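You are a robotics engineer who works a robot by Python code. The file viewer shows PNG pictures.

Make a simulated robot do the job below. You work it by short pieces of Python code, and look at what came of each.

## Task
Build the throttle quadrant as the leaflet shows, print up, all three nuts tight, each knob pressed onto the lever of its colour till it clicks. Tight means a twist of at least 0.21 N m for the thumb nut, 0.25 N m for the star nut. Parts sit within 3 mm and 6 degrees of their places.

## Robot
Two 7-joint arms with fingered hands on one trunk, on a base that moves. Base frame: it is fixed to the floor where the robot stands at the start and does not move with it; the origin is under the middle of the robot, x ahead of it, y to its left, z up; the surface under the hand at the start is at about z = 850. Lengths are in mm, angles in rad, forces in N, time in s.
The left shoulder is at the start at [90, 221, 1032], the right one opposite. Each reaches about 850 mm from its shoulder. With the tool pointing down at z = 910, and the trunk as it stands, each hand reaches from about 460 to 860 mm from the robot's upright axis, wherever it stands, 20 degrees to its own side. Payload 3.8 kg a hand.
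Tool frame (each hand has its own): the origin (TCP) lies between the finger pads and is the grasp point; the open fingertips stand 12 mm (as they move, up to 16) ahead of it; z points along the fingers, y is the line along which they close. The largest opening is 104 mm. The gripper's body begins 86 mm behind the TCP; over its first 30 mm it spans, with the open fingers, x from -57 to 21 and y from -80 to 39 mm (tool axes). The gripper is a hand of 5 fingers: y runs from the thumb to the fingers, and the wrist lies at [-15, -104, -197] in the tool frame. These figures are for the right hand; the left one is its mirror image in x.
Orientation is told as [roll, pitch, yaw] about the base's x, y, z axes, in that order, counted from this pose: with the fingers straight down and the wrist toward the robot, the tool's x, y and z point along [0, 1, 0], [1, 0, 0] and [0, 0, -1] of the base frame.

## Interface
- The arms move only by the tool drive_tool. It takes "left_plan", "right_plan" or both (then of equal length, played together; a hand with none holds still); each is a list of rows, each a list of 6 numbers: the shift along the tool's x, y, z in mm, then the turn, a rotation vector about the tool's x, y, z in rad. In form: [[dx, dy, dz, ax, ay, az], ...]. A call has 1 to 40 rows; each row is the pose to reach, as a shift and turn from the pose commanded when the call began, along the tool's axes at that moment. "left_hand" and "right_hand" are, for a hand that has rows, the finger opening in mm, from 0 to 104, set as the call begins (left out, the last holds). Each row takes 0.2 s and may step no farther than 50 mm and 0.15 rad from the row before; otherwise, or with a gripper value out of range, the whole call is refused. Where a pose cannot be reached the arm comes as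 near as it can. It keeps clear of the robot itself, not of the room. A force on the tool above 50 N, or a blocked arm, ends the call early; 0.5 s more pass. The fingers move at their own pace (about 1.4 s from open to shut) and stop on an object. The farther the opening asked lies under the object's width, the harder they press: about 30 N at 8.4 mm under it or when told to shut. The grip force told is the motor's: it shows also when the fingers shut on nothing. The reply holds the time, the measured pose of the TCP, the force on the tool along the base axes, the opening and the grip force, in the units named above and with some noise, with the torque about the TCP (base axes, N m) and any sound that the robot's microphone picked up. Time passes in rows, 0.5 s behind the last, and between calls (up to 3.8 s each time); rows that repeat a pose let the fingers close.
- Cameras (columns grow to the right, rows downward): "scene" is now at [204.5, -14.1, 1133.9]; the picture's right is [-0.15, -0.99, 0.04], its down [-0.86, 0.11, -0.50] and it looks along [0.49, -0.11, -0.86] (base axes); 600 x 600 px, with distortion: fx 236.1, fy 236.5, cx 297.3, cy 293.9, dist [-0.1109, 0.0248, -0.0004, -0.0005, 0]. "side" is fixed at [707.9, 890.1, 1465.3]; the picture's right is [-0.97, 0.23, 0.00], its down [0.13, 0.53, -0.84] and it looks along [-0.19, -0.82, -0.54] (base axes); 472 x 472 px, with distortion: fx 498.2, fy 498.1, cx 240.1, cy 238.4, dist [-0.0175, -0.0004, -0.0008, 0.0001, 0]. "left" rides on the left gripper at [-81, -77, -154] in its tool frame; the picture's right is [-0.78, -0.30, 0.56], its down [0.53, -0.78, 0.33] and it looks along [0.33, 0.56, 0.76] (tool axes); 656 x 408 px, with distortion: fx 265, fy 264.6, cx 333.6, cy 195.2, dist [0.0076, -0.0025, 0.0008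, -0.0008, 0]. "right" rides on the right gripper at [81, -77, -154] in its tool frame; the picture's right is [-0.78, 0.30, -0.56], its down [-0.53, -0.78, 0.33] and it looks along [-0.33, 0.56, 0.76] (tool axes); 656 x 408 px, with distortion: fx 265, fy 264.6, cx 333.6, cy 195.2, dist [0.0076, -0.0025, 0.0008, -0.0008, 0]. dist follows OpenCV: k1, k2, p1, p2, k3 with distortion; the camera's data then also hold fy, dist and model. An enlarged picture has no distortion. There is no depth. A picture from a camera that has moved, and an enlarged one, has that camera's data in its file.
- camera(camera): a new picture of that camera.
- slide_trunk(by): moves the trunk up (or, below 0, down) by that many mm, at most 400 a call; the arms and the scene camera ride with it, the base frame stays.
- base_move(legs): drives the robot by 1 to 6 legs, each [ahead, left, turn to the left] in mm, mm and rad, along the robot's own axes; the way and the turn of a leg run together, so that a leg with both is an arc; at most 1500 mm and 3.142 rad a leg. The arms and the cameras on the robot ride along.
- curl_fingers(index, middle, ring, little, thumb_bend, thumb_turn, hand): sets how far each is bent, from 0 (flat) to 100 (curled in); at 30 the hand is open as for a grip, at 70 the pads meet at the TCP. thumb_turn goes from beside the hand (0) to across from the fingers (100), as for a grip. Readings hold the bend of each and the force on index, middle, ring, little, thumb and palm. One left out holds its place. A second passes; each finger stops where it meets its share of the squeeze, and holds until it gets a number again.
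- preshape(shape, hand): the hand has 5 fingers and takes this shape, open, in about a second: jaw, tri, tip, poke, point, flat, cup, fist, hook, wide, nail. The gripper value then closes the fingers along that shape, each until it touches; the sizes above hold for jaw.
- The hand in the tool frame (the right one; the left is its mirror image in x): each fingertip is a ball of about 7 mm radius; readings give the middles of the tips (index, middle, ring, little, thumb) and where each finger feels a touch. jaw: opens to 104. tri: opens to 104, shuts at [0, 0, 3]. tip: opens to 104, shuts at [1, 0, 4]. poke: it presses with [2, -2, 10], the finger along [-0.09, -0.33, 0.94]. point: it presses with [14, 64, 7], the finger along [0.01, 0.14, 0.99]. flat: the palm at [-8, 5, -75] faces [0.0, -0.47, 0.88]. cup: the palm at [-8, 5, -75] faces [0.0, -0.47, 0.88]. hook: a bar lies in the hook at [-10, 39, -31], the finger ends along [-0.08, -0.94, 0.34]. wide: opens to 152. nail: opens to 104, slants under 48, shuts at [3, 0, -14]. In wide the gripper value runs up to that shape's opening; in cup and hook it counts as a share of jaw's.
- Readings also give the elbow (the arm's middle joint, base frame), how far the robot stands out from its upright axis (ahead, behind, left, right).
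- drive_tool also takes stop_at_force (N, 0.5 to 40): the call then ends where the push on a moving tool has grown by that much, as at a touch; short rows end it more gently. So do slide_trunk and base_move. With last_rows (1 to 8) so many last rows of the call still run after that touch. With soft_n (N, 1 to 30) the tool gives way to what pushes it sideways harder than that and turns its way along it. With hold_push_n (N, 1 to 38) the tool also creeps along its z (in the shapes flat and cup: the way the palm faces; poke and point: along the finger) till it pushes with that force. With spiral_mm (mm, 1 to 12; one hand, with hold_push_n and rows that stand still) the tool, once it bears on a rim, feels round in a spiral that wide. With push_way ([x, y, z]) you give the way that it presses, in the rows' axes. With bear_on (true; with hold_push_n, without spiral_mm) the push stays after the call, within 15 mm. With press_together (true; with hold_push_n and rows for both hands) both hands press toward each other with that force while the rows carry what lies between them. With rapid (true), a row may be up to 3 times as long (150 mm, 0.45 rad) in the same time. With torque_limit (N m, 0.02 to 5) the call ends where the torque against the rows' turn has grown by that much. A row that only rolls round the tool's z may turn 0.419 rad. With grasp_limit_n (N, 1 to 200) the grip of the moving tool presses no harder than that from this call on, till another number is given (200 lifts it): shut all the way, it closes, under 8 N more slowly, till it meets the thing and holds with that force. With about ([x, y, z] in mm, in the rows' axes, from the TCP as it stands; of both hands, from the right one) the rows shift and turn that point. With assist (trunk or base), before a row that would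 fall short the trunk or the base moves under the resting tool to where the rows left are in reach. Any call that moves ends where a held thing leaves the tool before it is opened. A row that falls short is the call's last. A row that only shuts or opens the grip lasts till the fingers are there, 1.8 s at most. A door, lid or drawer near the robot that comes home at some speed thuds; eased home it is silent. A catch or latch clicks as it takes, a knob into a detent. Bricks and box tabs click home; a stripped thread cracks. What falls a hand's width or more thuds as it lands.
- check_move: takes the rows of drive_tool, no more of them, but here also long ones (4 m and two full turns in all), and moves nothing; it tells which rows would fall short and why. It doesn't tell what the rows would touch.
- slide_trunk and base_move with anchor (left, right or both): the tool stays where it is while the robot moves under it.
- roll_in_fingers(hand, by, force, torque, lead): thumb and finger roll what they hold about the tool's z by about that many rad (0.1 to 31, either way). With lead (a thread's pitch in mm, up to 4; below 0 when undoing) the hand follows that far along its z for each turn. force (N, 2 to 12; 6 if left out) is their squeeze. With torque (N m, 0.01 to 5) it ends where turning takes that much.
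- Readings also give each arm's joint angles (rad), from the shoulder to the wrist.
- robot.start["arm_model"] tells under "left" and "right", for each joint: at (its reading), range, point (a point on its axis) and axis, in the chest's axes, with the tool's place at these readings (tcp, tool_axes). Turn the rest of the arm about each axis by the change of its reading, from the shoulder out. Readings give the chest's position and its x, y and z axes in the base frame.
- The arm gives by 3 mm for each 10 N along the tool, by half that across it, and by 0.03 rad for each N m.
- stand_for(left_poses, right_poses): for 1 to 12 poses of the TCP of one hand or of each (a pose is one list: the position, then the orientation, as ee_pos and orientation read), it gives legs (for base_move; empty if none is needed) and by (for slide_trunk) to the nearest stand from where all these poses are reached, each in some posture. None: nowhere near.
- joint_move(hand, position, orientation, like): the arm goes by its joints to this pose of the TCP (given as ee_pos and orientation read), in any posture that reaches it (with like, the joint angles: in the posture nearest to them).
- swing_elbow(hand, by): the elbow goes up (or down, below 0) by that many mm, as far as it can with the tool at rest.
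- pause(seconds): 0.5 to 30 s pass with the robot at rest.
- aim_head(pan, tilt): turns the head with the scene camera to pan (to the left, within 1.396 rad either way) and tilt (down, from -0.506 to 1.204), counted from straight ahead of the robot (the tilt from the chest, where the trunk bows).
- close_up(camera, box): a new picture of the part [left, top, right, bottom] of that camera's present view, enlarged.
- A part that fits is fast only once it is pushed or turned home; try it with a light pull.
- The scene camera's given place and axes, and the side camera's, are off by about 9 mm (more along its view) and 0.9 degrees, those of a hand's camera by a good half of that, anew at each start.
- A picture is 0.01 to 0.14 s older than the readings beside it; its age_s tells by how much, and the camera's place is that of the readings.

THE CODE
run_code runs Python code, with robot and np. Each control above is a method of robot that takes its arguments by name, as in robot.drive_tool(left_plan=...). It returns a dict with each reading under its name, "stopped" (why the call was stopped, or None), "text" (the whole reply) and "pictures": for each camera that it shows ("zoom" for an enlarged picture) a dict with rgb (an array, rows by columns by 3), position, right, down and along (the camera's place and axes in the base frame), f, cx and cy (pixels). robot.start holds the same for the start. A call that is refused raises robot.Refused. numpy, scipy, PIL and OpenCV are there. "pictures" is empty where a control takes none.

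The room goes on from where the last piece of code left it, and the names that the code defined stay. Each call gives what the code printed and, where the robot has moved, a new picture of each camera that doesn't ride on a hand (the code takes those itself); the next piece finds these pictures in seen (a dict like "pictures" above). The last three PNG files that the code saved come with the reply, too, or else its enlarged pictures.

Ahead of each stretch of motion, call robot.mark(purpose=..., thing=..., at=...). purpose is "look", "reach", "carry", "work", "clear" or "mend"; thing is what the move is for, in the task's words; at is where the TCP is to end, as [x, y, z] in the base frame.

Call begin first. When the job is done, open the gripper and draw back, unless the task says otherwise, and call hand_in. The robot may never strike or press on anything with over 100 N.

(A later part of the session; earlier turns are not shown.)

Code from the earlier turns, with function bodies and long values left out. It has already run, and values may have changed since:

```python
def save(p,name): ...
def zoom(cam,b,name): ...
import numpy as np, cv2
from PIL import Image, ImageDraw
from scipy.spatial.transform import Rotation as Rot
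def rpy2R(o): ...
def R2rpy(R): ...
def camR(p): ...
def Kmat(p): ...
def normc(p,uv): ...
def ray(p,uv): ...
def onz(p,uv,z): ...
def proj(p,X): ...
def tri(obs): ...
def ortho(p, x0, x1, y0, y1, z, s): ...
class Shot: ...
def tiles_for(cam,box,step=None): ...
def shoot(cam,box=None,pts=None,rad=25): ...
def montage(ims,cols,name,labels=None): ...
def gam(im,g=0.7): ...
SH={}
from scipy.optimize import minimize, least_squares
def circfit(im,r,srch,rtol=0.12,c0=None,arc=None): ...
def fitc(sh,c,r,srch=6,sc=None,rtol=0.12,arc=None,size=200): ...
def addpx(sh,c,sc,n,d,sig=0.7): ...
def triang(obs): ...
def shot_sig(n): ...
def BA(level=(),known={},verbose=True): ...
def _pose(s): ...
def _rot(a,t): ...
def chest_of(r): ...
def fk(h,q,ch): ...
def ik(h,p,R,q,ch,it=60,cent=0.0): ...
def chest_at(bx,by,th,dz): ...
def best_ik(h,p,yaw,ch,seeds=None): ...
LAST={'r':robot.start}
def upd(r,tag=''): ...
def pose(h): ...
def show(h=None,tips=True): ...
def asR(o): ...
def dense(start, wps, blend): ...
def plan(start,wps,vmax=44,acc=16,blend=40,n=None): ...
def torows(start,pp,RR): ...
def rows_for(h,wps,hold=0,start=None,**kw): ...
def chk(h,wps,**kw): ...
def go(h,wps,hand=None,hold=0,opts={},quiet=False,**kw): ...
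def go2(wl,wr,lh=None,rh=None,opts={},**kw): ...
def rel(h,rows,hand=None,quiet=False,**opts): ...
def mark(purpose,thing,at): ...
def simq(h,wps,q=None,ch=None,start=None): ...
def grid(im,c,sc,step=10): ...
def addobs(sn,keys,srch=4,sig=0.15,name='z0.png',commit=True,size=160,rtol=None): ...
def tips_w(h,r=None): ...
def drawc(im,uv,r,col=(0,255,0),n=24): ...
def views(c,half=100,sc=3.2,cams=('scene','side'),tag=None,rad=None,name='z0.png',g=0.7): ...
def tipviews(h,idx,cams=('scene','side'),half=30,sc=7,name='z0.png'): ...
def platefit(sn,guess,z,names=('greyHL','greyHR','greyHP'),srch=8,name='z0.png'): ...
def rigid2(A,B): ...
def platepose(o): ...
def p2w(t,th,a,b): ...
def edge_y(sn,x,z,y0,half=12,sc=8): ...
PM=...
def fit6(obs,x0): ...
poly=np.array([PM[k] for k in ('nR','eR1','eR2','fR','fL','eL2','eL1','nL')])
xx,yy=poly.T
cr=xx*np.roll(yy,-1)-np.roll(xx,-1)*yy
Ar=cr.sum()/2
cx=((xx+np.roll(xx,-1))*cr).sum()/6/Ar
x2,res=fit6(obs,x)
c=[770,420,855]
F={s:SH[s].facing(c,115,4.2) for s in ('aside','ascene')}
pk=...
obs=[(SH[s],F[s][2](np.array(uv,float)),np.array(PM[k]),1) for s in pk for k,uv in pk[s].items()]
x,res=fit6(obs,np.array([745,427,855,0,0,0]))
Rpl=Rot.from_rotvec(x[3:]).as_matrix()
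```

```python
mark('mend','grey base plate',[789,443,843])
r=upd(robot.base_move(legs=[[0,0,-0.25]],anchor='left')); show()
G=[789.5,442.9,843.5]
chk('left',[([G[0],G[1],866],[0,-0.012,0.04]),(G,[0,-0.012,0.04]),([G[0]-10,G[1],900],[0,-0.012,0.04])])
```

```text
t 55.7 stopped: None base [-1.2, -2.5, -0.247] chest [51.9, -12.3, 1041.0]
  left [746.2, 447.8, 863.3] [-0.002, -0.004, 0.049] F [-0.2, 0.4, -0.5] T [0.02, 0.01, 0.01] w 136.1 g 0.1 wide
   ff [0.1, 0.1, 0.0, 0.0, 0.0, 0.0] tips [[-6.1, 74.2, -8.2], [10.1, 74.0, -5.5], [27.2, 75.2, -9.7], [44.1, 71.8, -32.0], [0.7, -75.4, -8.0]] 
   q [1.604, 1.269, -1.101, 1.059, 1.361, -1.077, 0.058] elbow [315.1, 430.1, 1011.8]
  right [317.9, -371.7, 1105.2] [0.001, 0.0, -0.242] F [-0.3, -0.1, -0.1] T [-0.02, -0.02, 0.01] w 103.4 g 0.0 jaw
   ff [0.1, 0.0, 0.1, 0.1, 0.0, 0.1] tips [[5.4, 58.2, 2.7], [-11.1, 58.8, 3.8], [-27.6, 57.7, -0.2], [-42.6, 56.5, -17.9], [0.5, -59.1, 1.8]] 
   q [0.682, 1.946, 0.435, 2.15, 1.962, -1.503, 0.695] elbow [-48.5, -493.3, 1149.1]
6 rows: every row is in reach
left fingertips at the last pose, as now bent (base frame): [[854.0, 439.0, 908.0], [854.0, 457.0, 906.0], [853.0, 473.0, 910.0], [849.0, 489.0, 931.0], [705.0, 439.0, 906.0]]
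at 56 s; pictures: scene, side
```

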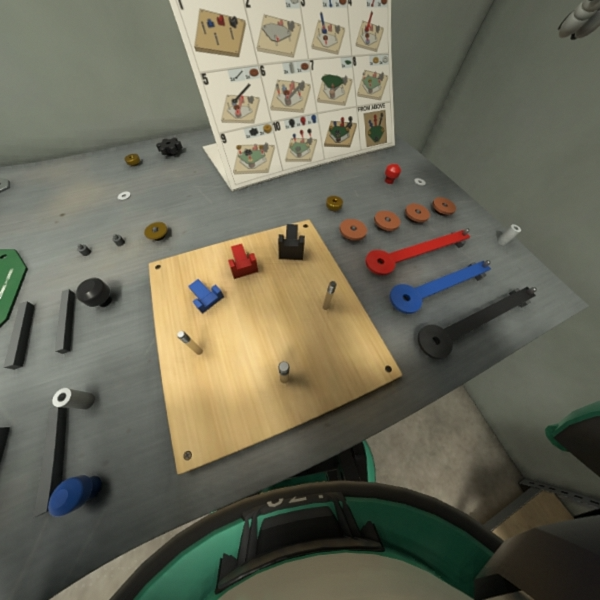

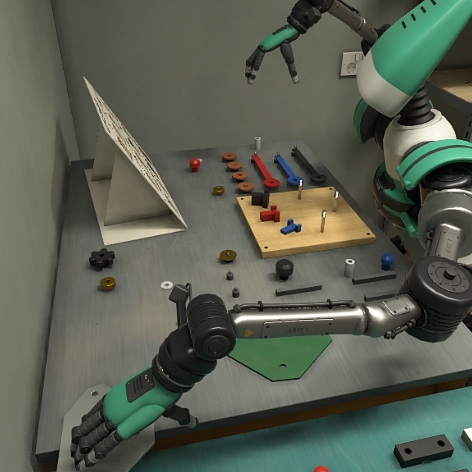

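```python
SH['scene3']=shoot('scene',[40,130,600,520])
oG=[0,-0.010,0.036]
go('left',[([789.3,443.3,863],oG),([789.3,443.3,855],oG)],hand=139,vmax=14,acc=6,blend=8)
print(tips_w('left'))
tipviews('left',(4,0),('side','left'))
```

```text
t 57.2 stopped: None base [-1.2, -2.5, -0.247] chest [51.7, -12.2, 1041.0]
  left [789.7, 442.8, 852.9] [-0.003, -0.011, 0.04] F [-0.1, 0.5, -0.3] T [0.0, -0.02, -0.02] w 138.8 g 0.2 wide
   ff [0.0, 0.0, 0.0, 0.1, 0.0, 0.0] tips [[-5.9, 75.8, -8.9], [11.2, 76.9, -6.9], [26.8, 77.0, -10.8], [44.1, 72.8, -32.1], [-0.2, -77.2, -8.2]] 
   q [1.676, 1.047, -1.08, 0.726, 1.321, -1.063, -0.094] elbow [363.6, 385.8, 1012.6]
  > left joints allow a turn about the tool's z of: [0.175, -1.222]
[[865.57 439.96 862.65]
 [866.01 457.08 860.61]
 [865.44 472.69 864.47]
 [860.32 489.86 885.67]
 [712.48 439.53 860.25]]
at 57 s; pictures: scene, side, z0.png
```

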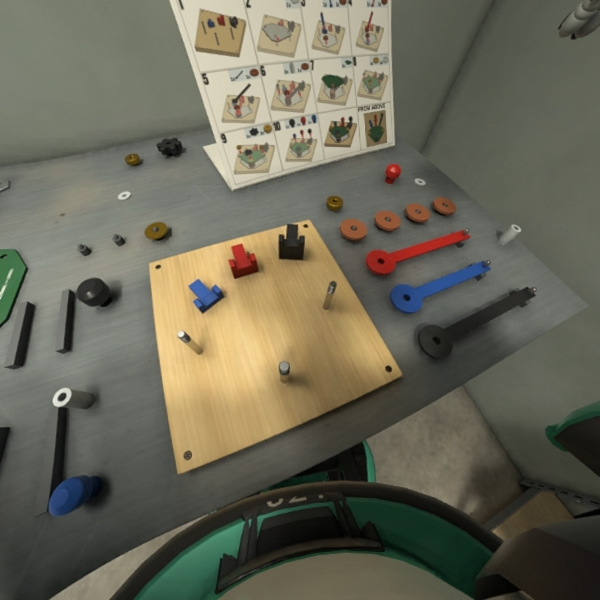

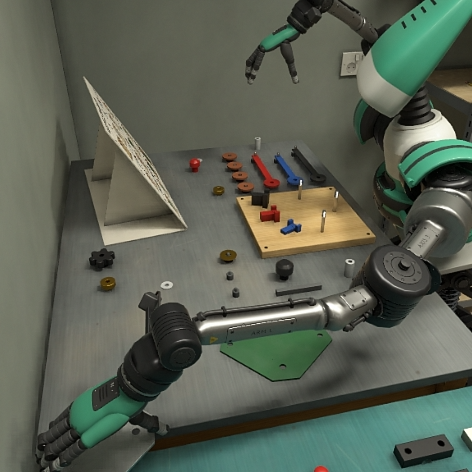

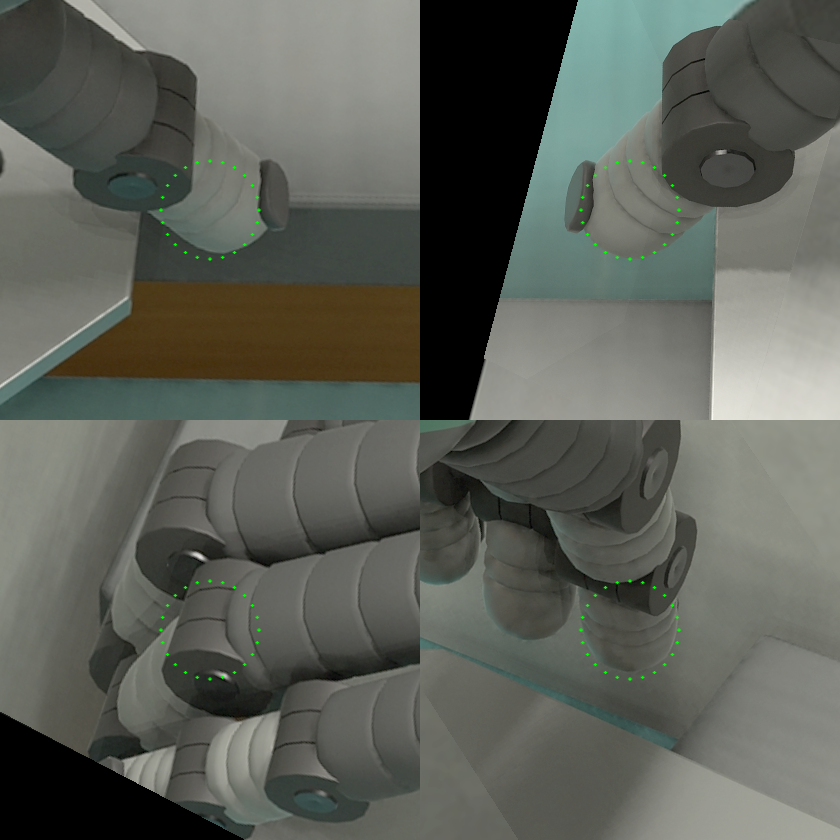

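```python
go('left',[([787,443.2,864],[0,0.028,0.036])],hand=123,vmax=8,acc=8,hold=1)
r=upd(robot.curl_fingers(index=17,middle=17,ring=15,little=15,hand='left')); show('left'); print(LAST['r']['left_bend'],tips_w('left'))
tipviews('left',(4,0),('side','left'))
```

```text
t 58.4 stopped: None base [-1.2, -2.5, -0.247] chest [51.7, -12.4, 1041.0]
  left [787.0, 444.4, 865.4] [0.004, 0.03, 0.032] F [-0.2, -1.0, -0.5] T [-0.04, 0.01, 0.05] w 125.0 g 0.2 wide
   ff [0.0, 0.1, 0.0, 0.0, 0.0, 0.0] tips [[-6.1, 66.8, -2.1], [11.2, 68.5, -2.0], [27.5, 69.3, -6.7], [42.8, 66.6, -26.7], [0.2, -69.0, -3.9]] 
   q [1.733, 1.005, -1.082, 0.651, 1.3, -1.131, -0.14] elbow [370.6, 375.5, 1021.0]
  > left joints allow a turn about the tool's z of: [0.175, -1.047]
t 59.6 stopped: None base [-1.2, -2.5, -0.247] chest [51.7, -12.3, 1041.0]
  left [787.0, 444.5, 865.3] [0.004, 0.03, 0.032] F [-0.2, -0.5, 0.4] T [0.04, -0.03, 0.04] w 129.5 g 0.1 fingers
   ff [0.0, 0.0, 0.1, 0.0, 0.0, 0.0] tips [[-7.5, 74.7, -4.9], [11.2, 81.6, -1.2], [30.3, 80.2, -8.7], [48.3, 67.5, -27.1], [0.2, -69.0, -3.9]] 
   q [1.731, 1.005, -1.082, 0.651, 1.3, -1.129, -0.14] elbow [370.6, 375.5, 1021.0]
  > left_mean force: [-0.07, -0.06, 0.11]
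  > right_mean force: [-0.11, 0.22, 0.0]
[18.0, 17.0, 15.0, 14.0, 2.0, 100.0] [[862.01 439.38 867.93]
 [868.2  458.3  864.1 ]
 [866.42 477.32 871.71]
 [853.71 494.85 890.56]
 [718.18 442.48 871.27]]
at 60 s; pictures: scene, side, z0.png
```

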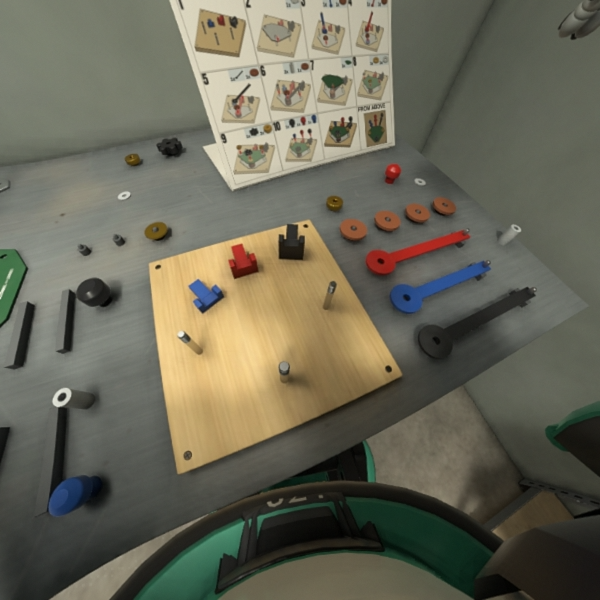

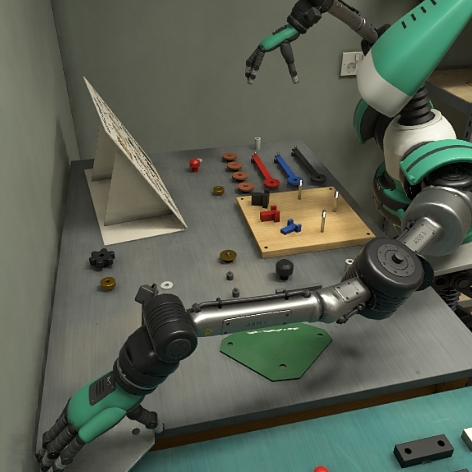

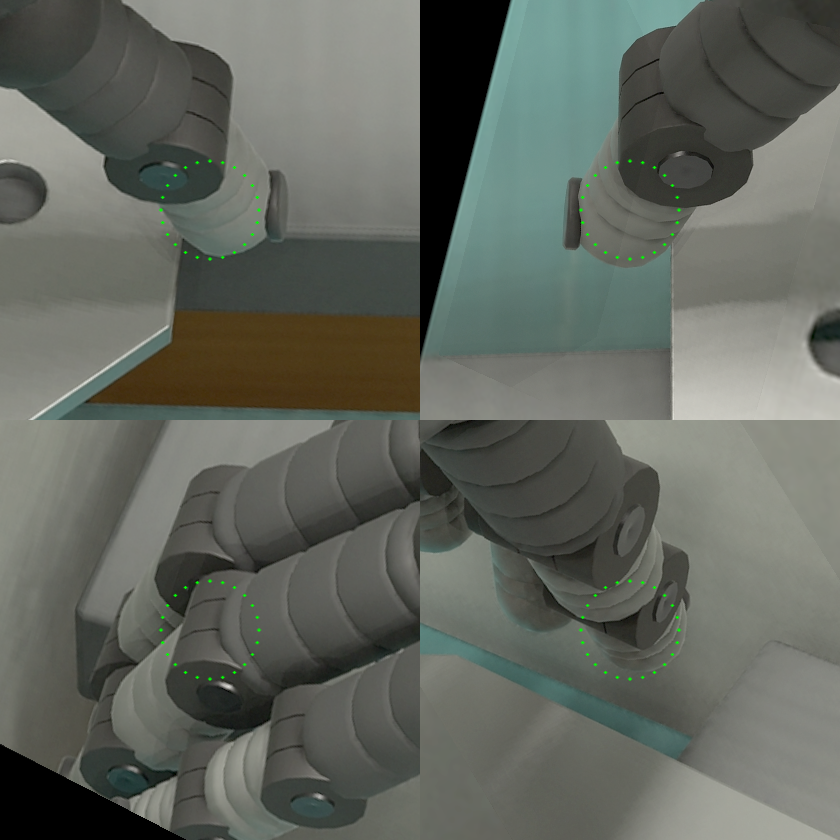

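```python
upd(robot.preshape(shape='wide',hand='left')) if False else None
oG=[0,0.02,0.022]
go('left',[([788.3,444,857],oG)],hand=138,vmax=5,acc=5,hold=2)
print(tips_w('left'))
```

```text
t 60.7 stopped: None base [-1.2, -2.5, -0.247] chest [51.7, -12.3, 1041.0]
  left [787.3, 443.0, 856.9] [0.001, 0.018, 0.023] F [0.0, -0.2, 0.6] T [-0.01, 0.02, -0.01] w 139.4 g 0.1 wide
   ff [0.0, 0.0, 0.1, 0.1, 0.0, 0.0] tips [[-5.9, 74.3, -9.4], [10.8, 75.8, -7.2], [27.9, 77.2, -11.0], [43.7, 73.5, -31.6], [0.0, -77.6, -8.1]] 
   q [1.7, 1.021, -1.072, 0.675, 1.318, -1.103, -0.141] elbow [367.6, 379.2, 1016.4]
  > left_mean force: [0.13, 0.24, 0.46]
  > right_mean force: [0.13, -0.16, -0.33]
  > left joints allow a turn about the tool's z of: [0.175, -1.222]
[[861.87 438.8  864.96]
 [862.95 455.54 862.75]
 [864.02 472.66 866.54]
 [860.33 488.36 887.22]
 [709.88 441.21 866.4 ]]
at 61 s; pictures: scene, side
```

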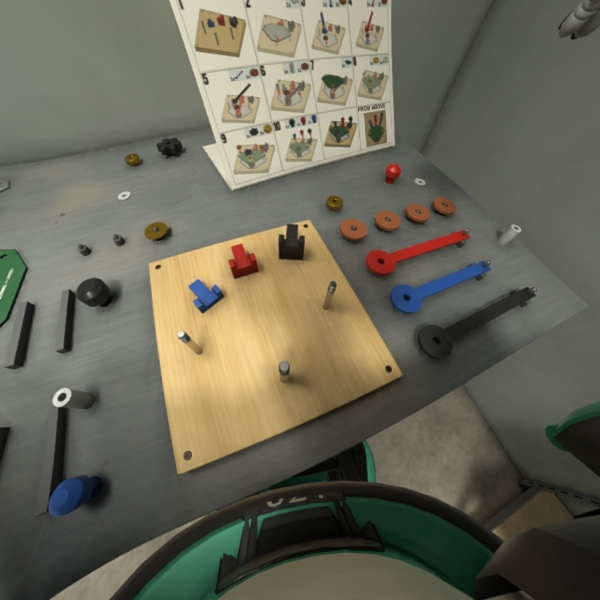

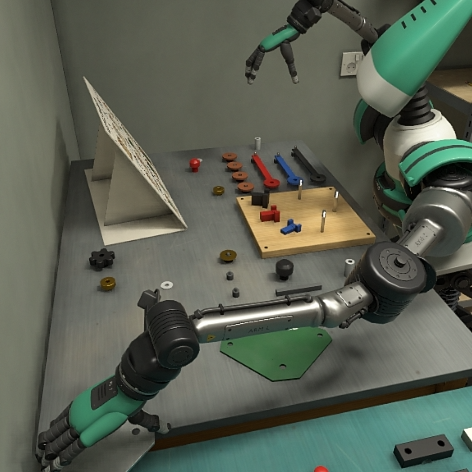

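```python
go('left',[([788.9,444.2,843.6],[0,0.025,0.022])],vmax=3,acc=3,opts=dict(stop_at_force=3))
print(tips_w('left'))
tipviews('left',(4,0),('side','left'),half=24,sc=10)
```

```text
t 62.3 stopped: None base [-1.2, -2.5, -0.247] chest [51.8, -12.5, 1041.0]
  left [790.4, 445.2, 843.6] [-0.002, 0.027, 0.02] F [-0.7, 0.5, 0.1] T [0.05, 0.03, -0.01] w 139.4 g 0.0 wide
   ff [0.0, 0.1, 0.0, 0.1, 0.1, 0.0] tips [[-5.1, 76.1, -8.9], [10.8, 75.8, -7.2], [27.9, 77.2, -11.0], [43.7, 73.5, -31.6], [0.0, -77.6, -8.1]] 
   q [1.688, 0.991, -1.065, 0.616, 1.325, -1.086, -0.175] elbow [374.3, 370.7, 1011.9]
  > left joints allow a turn about the tool's z of: [0.175, -1.047]
[[866.8  441.64 850.45]
 [866.13 457.53 848.73]
 [867.29 474.67 852.46]
 [863.83 490.44 873.12]
 [713.06 443.67 853.79]]
at 62 s; pictures: scene, side, z0.png
```

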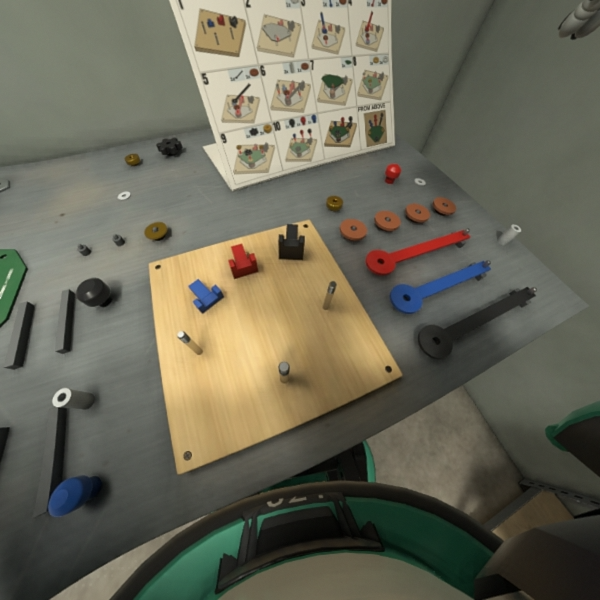

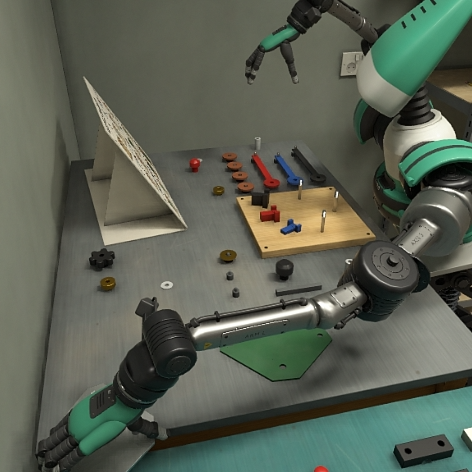

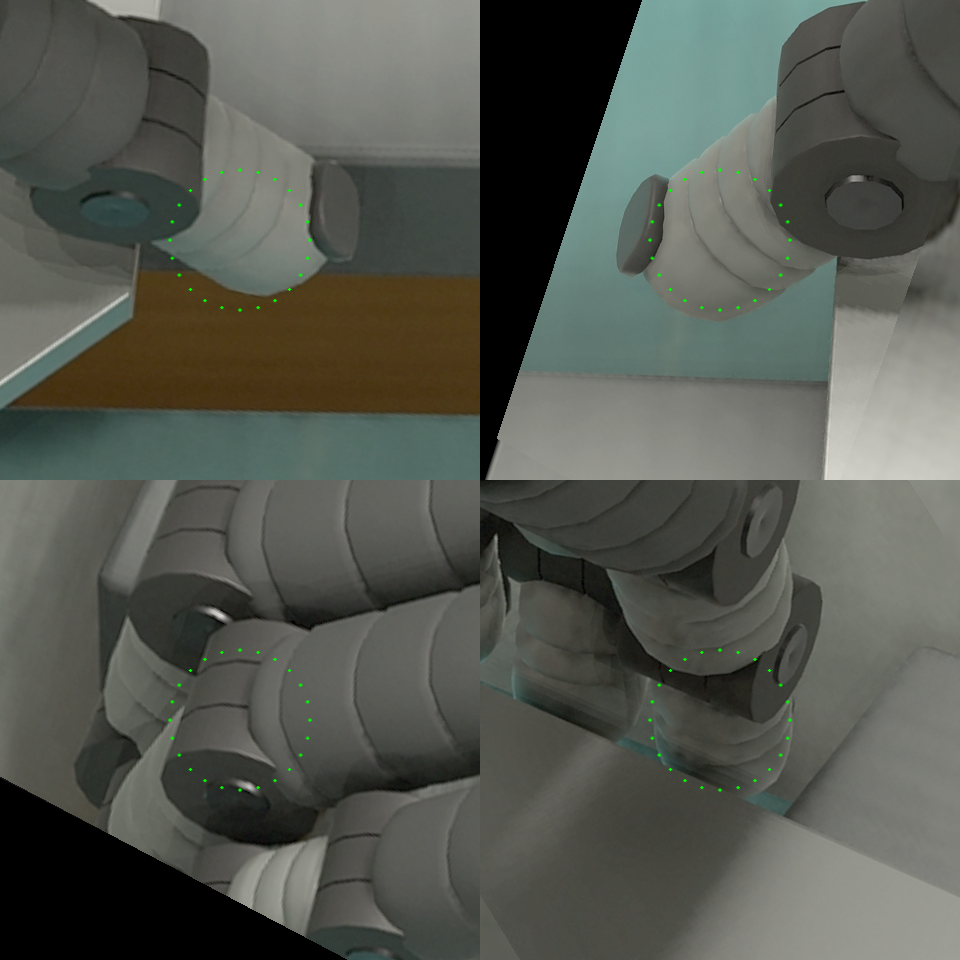

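```python
r=rel('left',[[-0.5,-1.8,0,0,0,0],[-0.8,-3.6,0,0,0,0]])
print(tips_w('left'))
p,_=pose('left')
if 785.5<p[0]<788 and p[2]<844.8:
    r=rel('left',[[0,0,-1.0,0,0,0],[0,0,-2,0,0,0],[0,0,-2.5,0,0,0],[0,0,-2.5,0,0,0],[0,0,-2.5,0,0,0]],hand=119,grasp_limit_n=22)
    print(tips_w('left'))
tipviews('left',(4,0),('side','left'),half=24,sc=10)
```

```text
t 63.0 stopped: None base [-1.2, -2.5, -0.247] chest [51.7, -12.3, 1041.0]
  left [786.6, 443.4, 843.6] [-0.002, 0.023, 0.023] F [0.5, 0.8, -0.5] T [-0.01, -0.02, 0.01] w 139.5 g 0.0 wide
   ff [0.1, 0.0, 0.0, 0.0, 0.0, 0.1] tips [[-5.1, 76.1, -8.9], [10.8, 75.8, -7.2], [27.9, 77.2, -11.0], [43.7, 73.5, -31.6], [0.0, -77.6, -8.1]] 
   q [1.67, 1.018, -1.065, 0.667, 1.326, -1.086, -0.148] elbow [370.1, 377.7, 1009.1]
  > left joints allow a turn about the tool's z of: [0.175, -1.222]
[[862.98 440.07 850.76]
 [862.28 455.96 849.03]
 [863.37 473.1  852.77]
 [859.78 488.86 873.41]
 [709.23 441.64 853.48]]
t 64.3 stopped: None base [-1.2, -2.5, -0.247] chest [50.6, -11.9, 1040.8]
  left [784.8, 444.6, 848.2] [-0.003, 0.03, 0.021] F [0.5, 0.1, 2.4] T [-0.03, 0.12, -0.09] w 124.3 g 21.3 wide
   ff [12.0, 6.9, 2.1, 0.0, 20.8, 0.1] tips [[-5.4, 70.5, -4.0], [11.0, 69.0, -2.1], [28.1, 68.7, -5.3], [43.0, 59.8, -20.9], [-0.1, -69.1, -3.6]] 
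   q [1.681, 1.012, -1.063, 0.656, 1.323, -1.1, -0.155] elbow [368.8, 378.7, 1011.4]
  > left_mean force: [0.19, 0.11, 1.62]
  > left_touch: [[-5.8, 64.5, -8.9], [11.2, 64.7, -4.7], [24.6, 65.6, -7.2], -, [-0.8, -64.5, -5.5]]
  > right_mean force: [0.31, -0.06, 0.2]
  > left joints allow a turn about the tool's z of: [0.175, -1.222]
[[855.49 440.7  850.1 ]
 [853.58 457.05 848.2 ]
 [853.02 474.15 851.35]
 [844.28 488.92 867.17]
 [715.86 443.06 853.87]]
at 64 s; pictures: scene, side, z0.png
```

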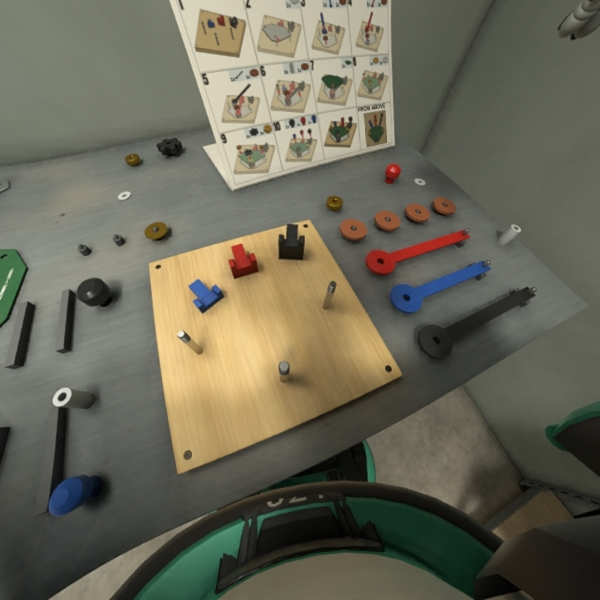

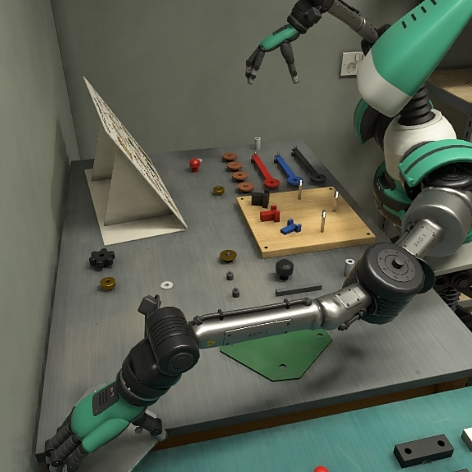

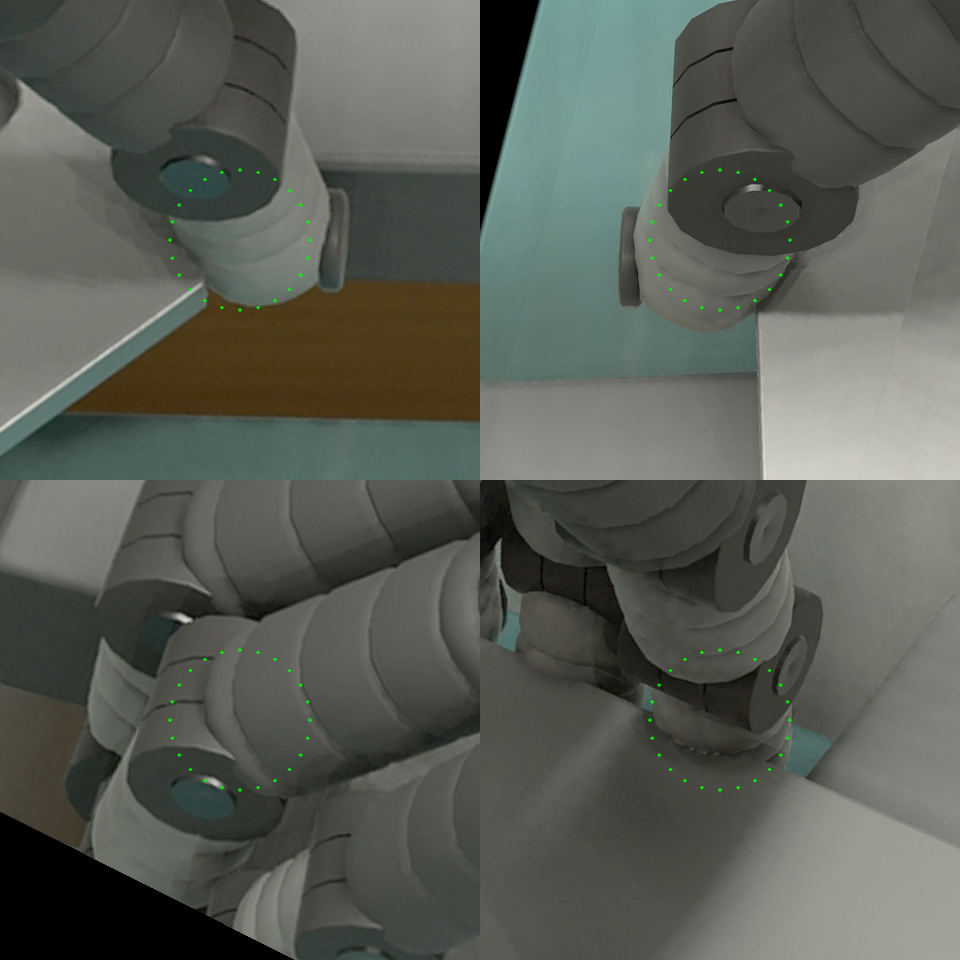

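```python
mark('carry','grey base plate',[282,-50,950])
p,R=pose('left')
go('left',[(p+[-1,0,12],R,0.25),(p+[-40,-25,50],R)],vmax=14,acc=4,blend=10,hold=2)
def plate_tool(sn,h,x0):
    pass
p,R=pose('left'); c=p+[0,-20,5]
SH['aside']=shoot('side',pts=[c],rad=110); SH['aleft']=shoot('left',pts=[c+[0,-30,0]],rad=90)
F={s:SH[s].facing(c,115,4.2) for s in ('aside','aleft')}
for i,s in enumerate(F): Image.fromarray(gam(F[s][0])).save(f'z{i}.png')
```

```text
t 66.1 stopped: stopped in row 7 (left hand): the held thing left the tool; the commanded pose is now the measured one base [-1.1, -2.5, -0.247] chest [51.6, -13.1, 1040.8]
  left [779.2, 436.6, 864.3] [0.001, 0.026, 0.023] F [0.1, 0.0, -0.3] T [-0.02, 0.03, 0.05] w 120.5 g 0.1 wide
   ff [0.0, 0.1, 0.0, 0.0, 0.1, 0.0] tips [[-6.3, 65.9, -1.7], [10.3, 66.8, -2.0], [27.1, 67.0, -3.9], [43.5, 62.9, -24.7], [0.5, -66.6, -3.1]] 
   q [1.679, 1.063, -1.054, 0.768, 1.304, -1.133, -0.089] elbow [359.9, 388.1, 1018.0]
  > left joints allow a turn about the tool's z of: [0.349, -1.222]
  > stopped in row 7 (left hand): the held thing left the tool; the commanded pose is now the measured one
at 66 s; pictures: scene, side, z0.png, z1.png
```

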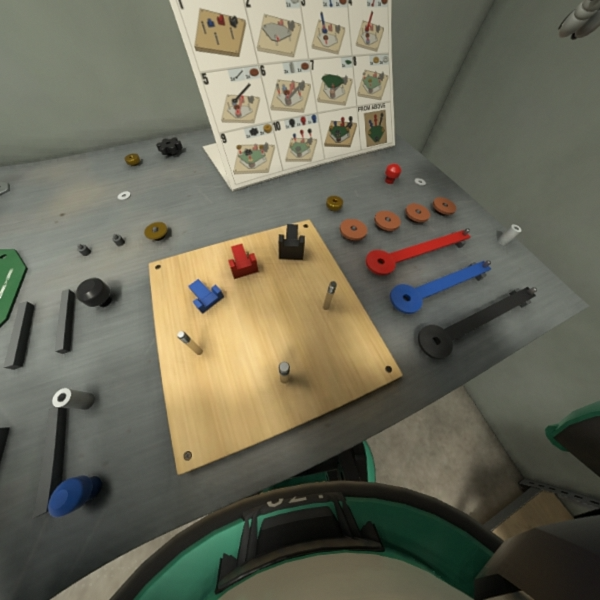

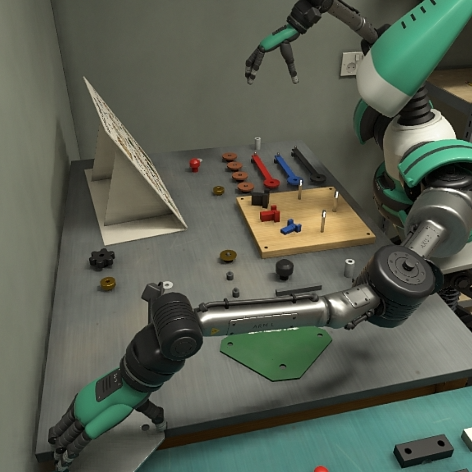

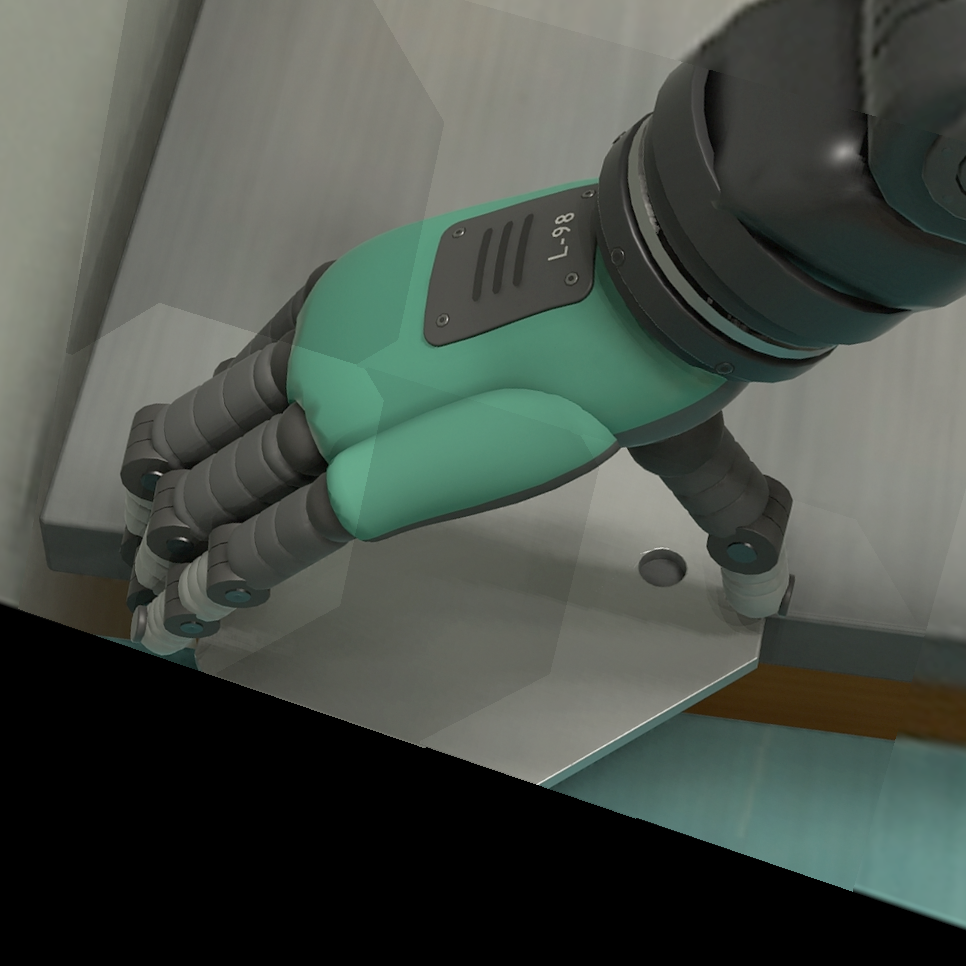

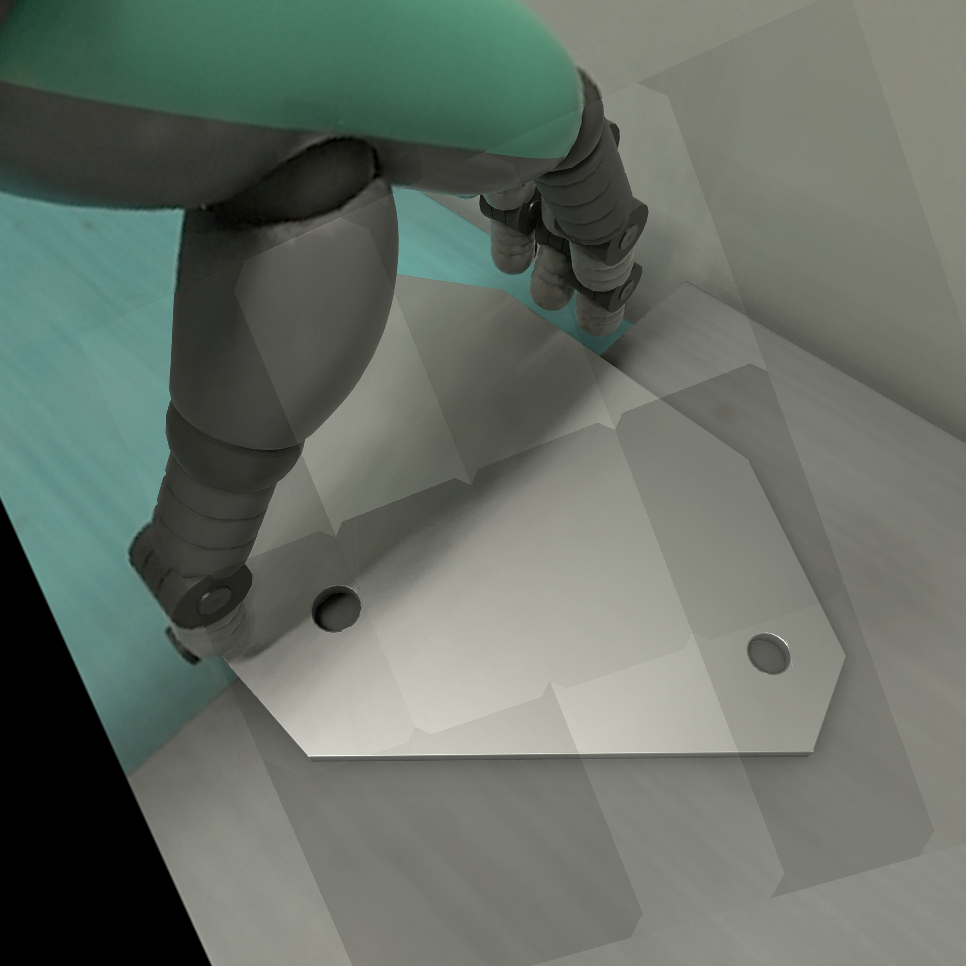

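```python
pk={'aside':{'HP':(662,566),'nL':(758,658)},
    'aleft':{'HR':(769,653),'HP':(337,608),'nR':(308,756),'eR1':(812,752),'eR2':(846,656),'fR':(749,460),'fL':(503,289)}}
for use in (('aleft',),('aside','aleft')):
    obs=[(SH[s],F[s][2](np.array(uv,float)),np.array(PM[k]),1) for s in use for k,uv in pk[s].items()]
    x,res=fit6(obs,np.array([735,427,855,0,0,0])); print(x,np.degrees(Rot.from_rotvec(x[3:]).as_euler('xyz')),res)
print('side',SH['aside'].onz(F['aside'][2](np.array([[662,566.],[758,658.]])),855.3))
print('edge by left cam',SH['aleft'].onz(F['aleft'][2](np.array([[235,684.],[135,774.],[687,282.],[603,354.]])),851.2))
Rpl=Rot.from_rotvec(x[3:]).as_matrix()
for k in PM: print(k,x[:3]+Rpl@np.r_[PM[k],0])
print('COM',x[:3]+Rpl@np.array([cx,0,-2]))
print(LAST['r']['text'])
```

```text
[736.67 424.19 855.66   0.     0.    -0.03] [ 0.17  0.18 -1.91] [ 0.28  0.09 -0.15  0.17  0.04 -0.22 -0.08 -0.06  0.06 -0.01 -0.22  0.    0.07  0.  ]
[735.78 424.21 855.53  -0.01  -0.01  -0.03] [-0.45 -0.4  -1.89] [-1.1   0.07 -1.58 -0.05  0.37  0.19  0.21  1.03  0.47  0.64  0.2  -0.01  0.14 -0.15 -0.53 -0.   -0.06  0.62]
side [[734.67 424.21 855.3 ]
 [709.32 447.57 855.3 ]]
edge by left cam [[709.37 429.04 851.2 ]
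 [682.7  429.05 851.2 ]
 [887.39 427.72 851.2 ]
 [845.22 428.69 851.2 ]]
HP [735.78 424.21 855.53]
HL [800.2  500.97 855.34]
HR [794.99 343.36 856.59]
nL [710.92 447.04 855.18]
nR [709.47 403.07 855.52]
eR1 [782.53 325.22 856.65]
eR2 [806.51 330.23 856.77]
fR [838.03 375.81 856.62]
fL [841.01 465.76 855.91]
eL1 [788.97 519.9  855.11]
eL2 [812.57 513.32 855.33]
COM [782.11 422.66 853.86]
t: 66.1
left_ee_pos: [779.2, 436.6, 864.3]
left_orientation: [0.001, 0.026, 0.023]
left_ft_force: [0.1, 0.0, -0.3]
left_wrist_torque: [-0.02, 0.03, 0.05]
left_gripper_width: 120.5
left_grip_force: 0.1
left_shape: wide
left_bend: [27.0, 26.0, 25.0, 22.0, 5.0, 97.0]
left_finger forces: [0.0, 0.1, 0.0, 0.0, 0.1, 0.0]
left_fingertips: [[-6.3, 65.9, -1.7], [10.3, 66.8, -2.0], [27.1, 67.0, -3.9], [43.5, 62.9, -24.7], [0.5, -66.6, -3.1]]
left_joint angles: [1.679, 1.063, -1.054, 0.768, 1.304, -1.133, -0.089]
left_elbow: [359.9, 388.1, 1018.0]
right_ee_pos: [317.5, -371.8, 1106.5]
right_orientation: [0.001, 0.002, -0.242]
right_ft_force: [0.1, 0.1, 0.0]
right_wrist_torque: [-0.01, 0.06, -0.01]
right_gripper_width: 103.4
right_grip_force: 0.1
right_shape: jaw
right_bend: [30.0, 30.0, 30.0, 30.0, 30.0, 97.0]
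right_finger forces: [0.1, 0.1, 0.0, 0.0, 0.1, 0.0]
right_fingertips: [[5.4, 58.2, 2.7], [-11.1, 58.8, 3.8], [-27.6, 57.7, -0.2], [-42.6, 56.5, -17.9], [0.5, -59.1, 1.8]]
right_joint angles: [0.682, 1.946, 0.435, 2.15, 1.962, -1.504, 0.695]
right_elbow: [-48.3, -493.0, 1150.3]
left joints allow a turn about the tool's z of: [0.349, -1.222]
trunk travel left (down, up): [-123.0, 334.0]
robot x, y, heading: [-1.1, -2.5, -0.247]
stands out: [730.0, 352.0, 679.0, 566.0]
chest position: [51.6, -13.1, 1040.8]
chest axes: [[0.93, -0.2303, -0.2865], [0.2403, 0.9707, -0.0001], [0.2782, -0.0688, 0.9581]]
head pan, tilt: [-0.154, 0.763]
stopped in row 7 (left hand): the held thing left the tool; the commanded pose is now the measured one
at 66 s; pictures: none, as the robot has not moved
```

```python
mark('mend','grey base plate',[773.3,442.6,843.6])
oG=[0,0.02,0.03]
chk('left',[([773.3,442.6,858],oG),([773.3,442.6,843.6],oG),([712,471,845],oG),([712,471,835],[-0.26,0.02,0.03]),([712,455,830],[-0.26,0.0,0.03])])
go('left',[([773.5,442.6,861],oG),([773.5,442.6,853],oG)],hand=139,vmax=5,acc=4,blend=4)
go('left',[([773.5,442.6,843.6],oG)],vmax=3,acc=3,opts=dict(stop_at_force=3))
print(tips_w('left'))
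tipviews('left',(4,0),('side','left'),half=24,sc=10)
```

```text
7 rows: every row is in reach
left fingertips at the last pose, as now bent (base frame): [[778.0, 453.0, 833.0], [779.0, 469.0, 828.0], [778.0, 485.0, 827.0], [775.0, 506.0, 842.0], [645.0, 455.0, 832.0]]
t 67.3 stopped: None base [-1.2, -2.5, -0.247] chest [51.3, -13.4, 1040.3]
  left [772.9, 443.9, 854.2] [-0.005, 0.018, 0.031] F [-0.3, 0.5, 0.0] T [-0.02, -0.04, 0.01] w 138.7 g 0.0 wide
   ff [0.1, 0.1, 0.0, 0.0, 0.1, 0.1] tips [[-6.3, 76.5, -8.8], [11.1, 75.8, -6.9], [27.5, 76.8, -11.0], [43.1, 70.4, -29.9], [-0.1, -77.0, -8.7]] 
   q [1.632, 1.107, -1.045, 0.82, 1.321, -1.103, -0.07] elbow [352.3, 397.3, 1006.4]
  > left joints allow a turn about the tool's z of: [0.349, -1.222]
t 68.8 stopped: None base [-1.2, -2.5, -0.247] chest [51.2, -13.3, 1040.3]
  left [775.4, 443.4, 841.7] [0.007, 0.021, 0.029] F [-0.4, 0.6, -0.6] T [0.02, 0.02, -0.02] w 138.8 g 0.0 wide
   ff [0.1, 0.1, 0.0, 0.0, 0.1, 0.0] tips [[-6.3, 76.5, -8.8], [11.1, 75.8, -6.9], [27.5, 76.8, -11.0], [43.1, 70.4, -29.9], [-0.1, -77.0, -8.7]] 
   q [1.613, 1.098, -1.049, 0.815, 1.314, -1.086, -0.068] elbow [354.3, 395.4, 1004.1]
  > left joints allow a turn about the tool's z of: [0.349, -1.396]
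[[852.22 439.26 848.85]
 [850.98 456.65 847.08]
 [851.59 473.04 851.28]
 [845.15 488.33 870.42]
 [698.64 441.01 852.01]]
at 69 s; pictures: scene, side, z0.png
```

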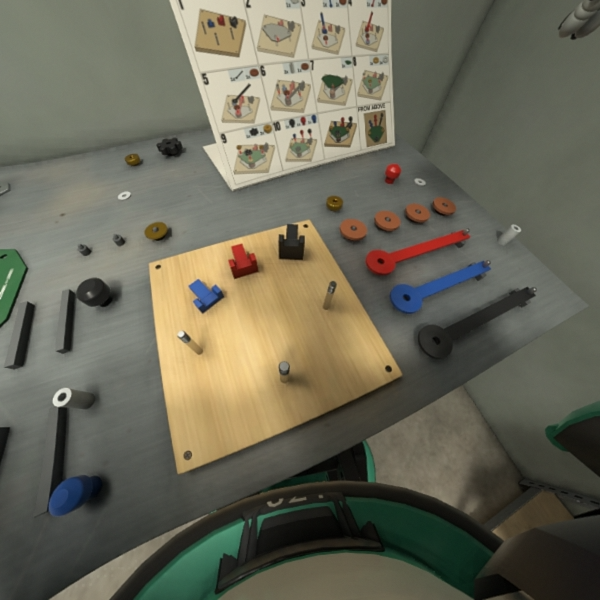

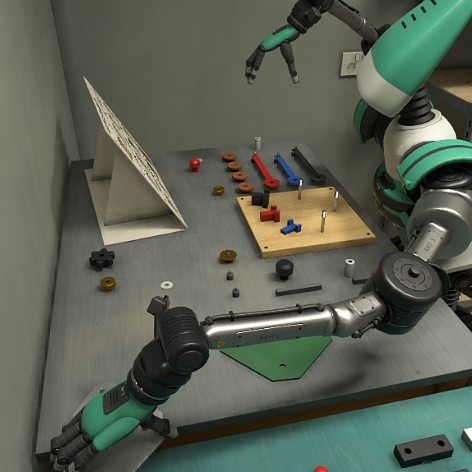

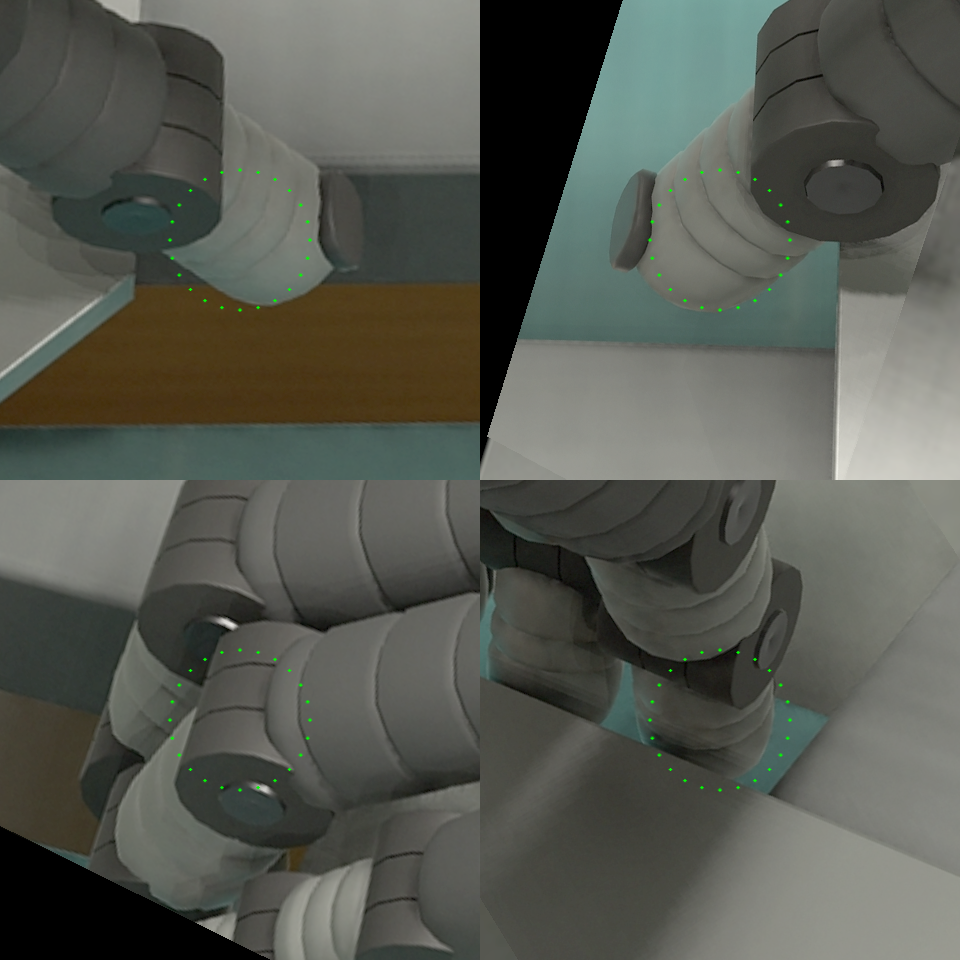

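```python
r=rel('left',[[0,-1.5,-0.5,0,0,0],[0,-2,-1.5,0,0,0],[0,-2,-2.5,0,0,0],[0,-2,-3,0,0,0],[0,-2,-3,0,0,0],[0,-2,-3,0,0,0]],hand=121,grasp_limit_n=14)
print(tips_w('left'))
tipviews('left',(4,0),('side','left'),half=24,sc=10)
```

```text
t 70.8 stopped: None base [-1.2, -2.5, -0.247] chest [51.0, -13.4, 1040.4]
  left [772.9, 442.9, 845.6] [0.005, 0.025, 0.028] F [-0.4, 0.5, 1.2] T [-0.05, 0.1, 0.01] w 124.7 g 13.9 wide
   ff [8.5, 4.7, 2.9, 0.1, 16.5, 0.0] tips [[-5.6, 70.7, -3.8], [10.5, 69.8, -3.1], [27.0, 69.1, -4.9], [42.5, 62.0, -21.8], [0.3, -70.1, -3.6]] 
   q [1.614, 1.107, -1.045, 0.831, 1.314, -1.096, -0.059] elbow [351.6, 400.5, 1007.2]
  > left_mean force: [-0.53, 0.5, 0.34]
  > left_touch: [[-7.6, 65.0, -10.1], [10.8, 66.5, -6.1], [24.1, 64.3, -7.0], -, [-1.0, -64.6, -7.4]]
  > right_mean force: [-0.01, -0.09, -0.31]
  > left joints allow a turn about the tool's z of: [0.349, -1.396]
[[843.8  439.26 847.6 ]
 [842.44 455.34 847.01]
 [841.32 471.8  848.91]
 [834.22 487.02 866.06]
 [702.93 441.22 850.95]]
at 71 s; pictures: scene, side, z0.png
```

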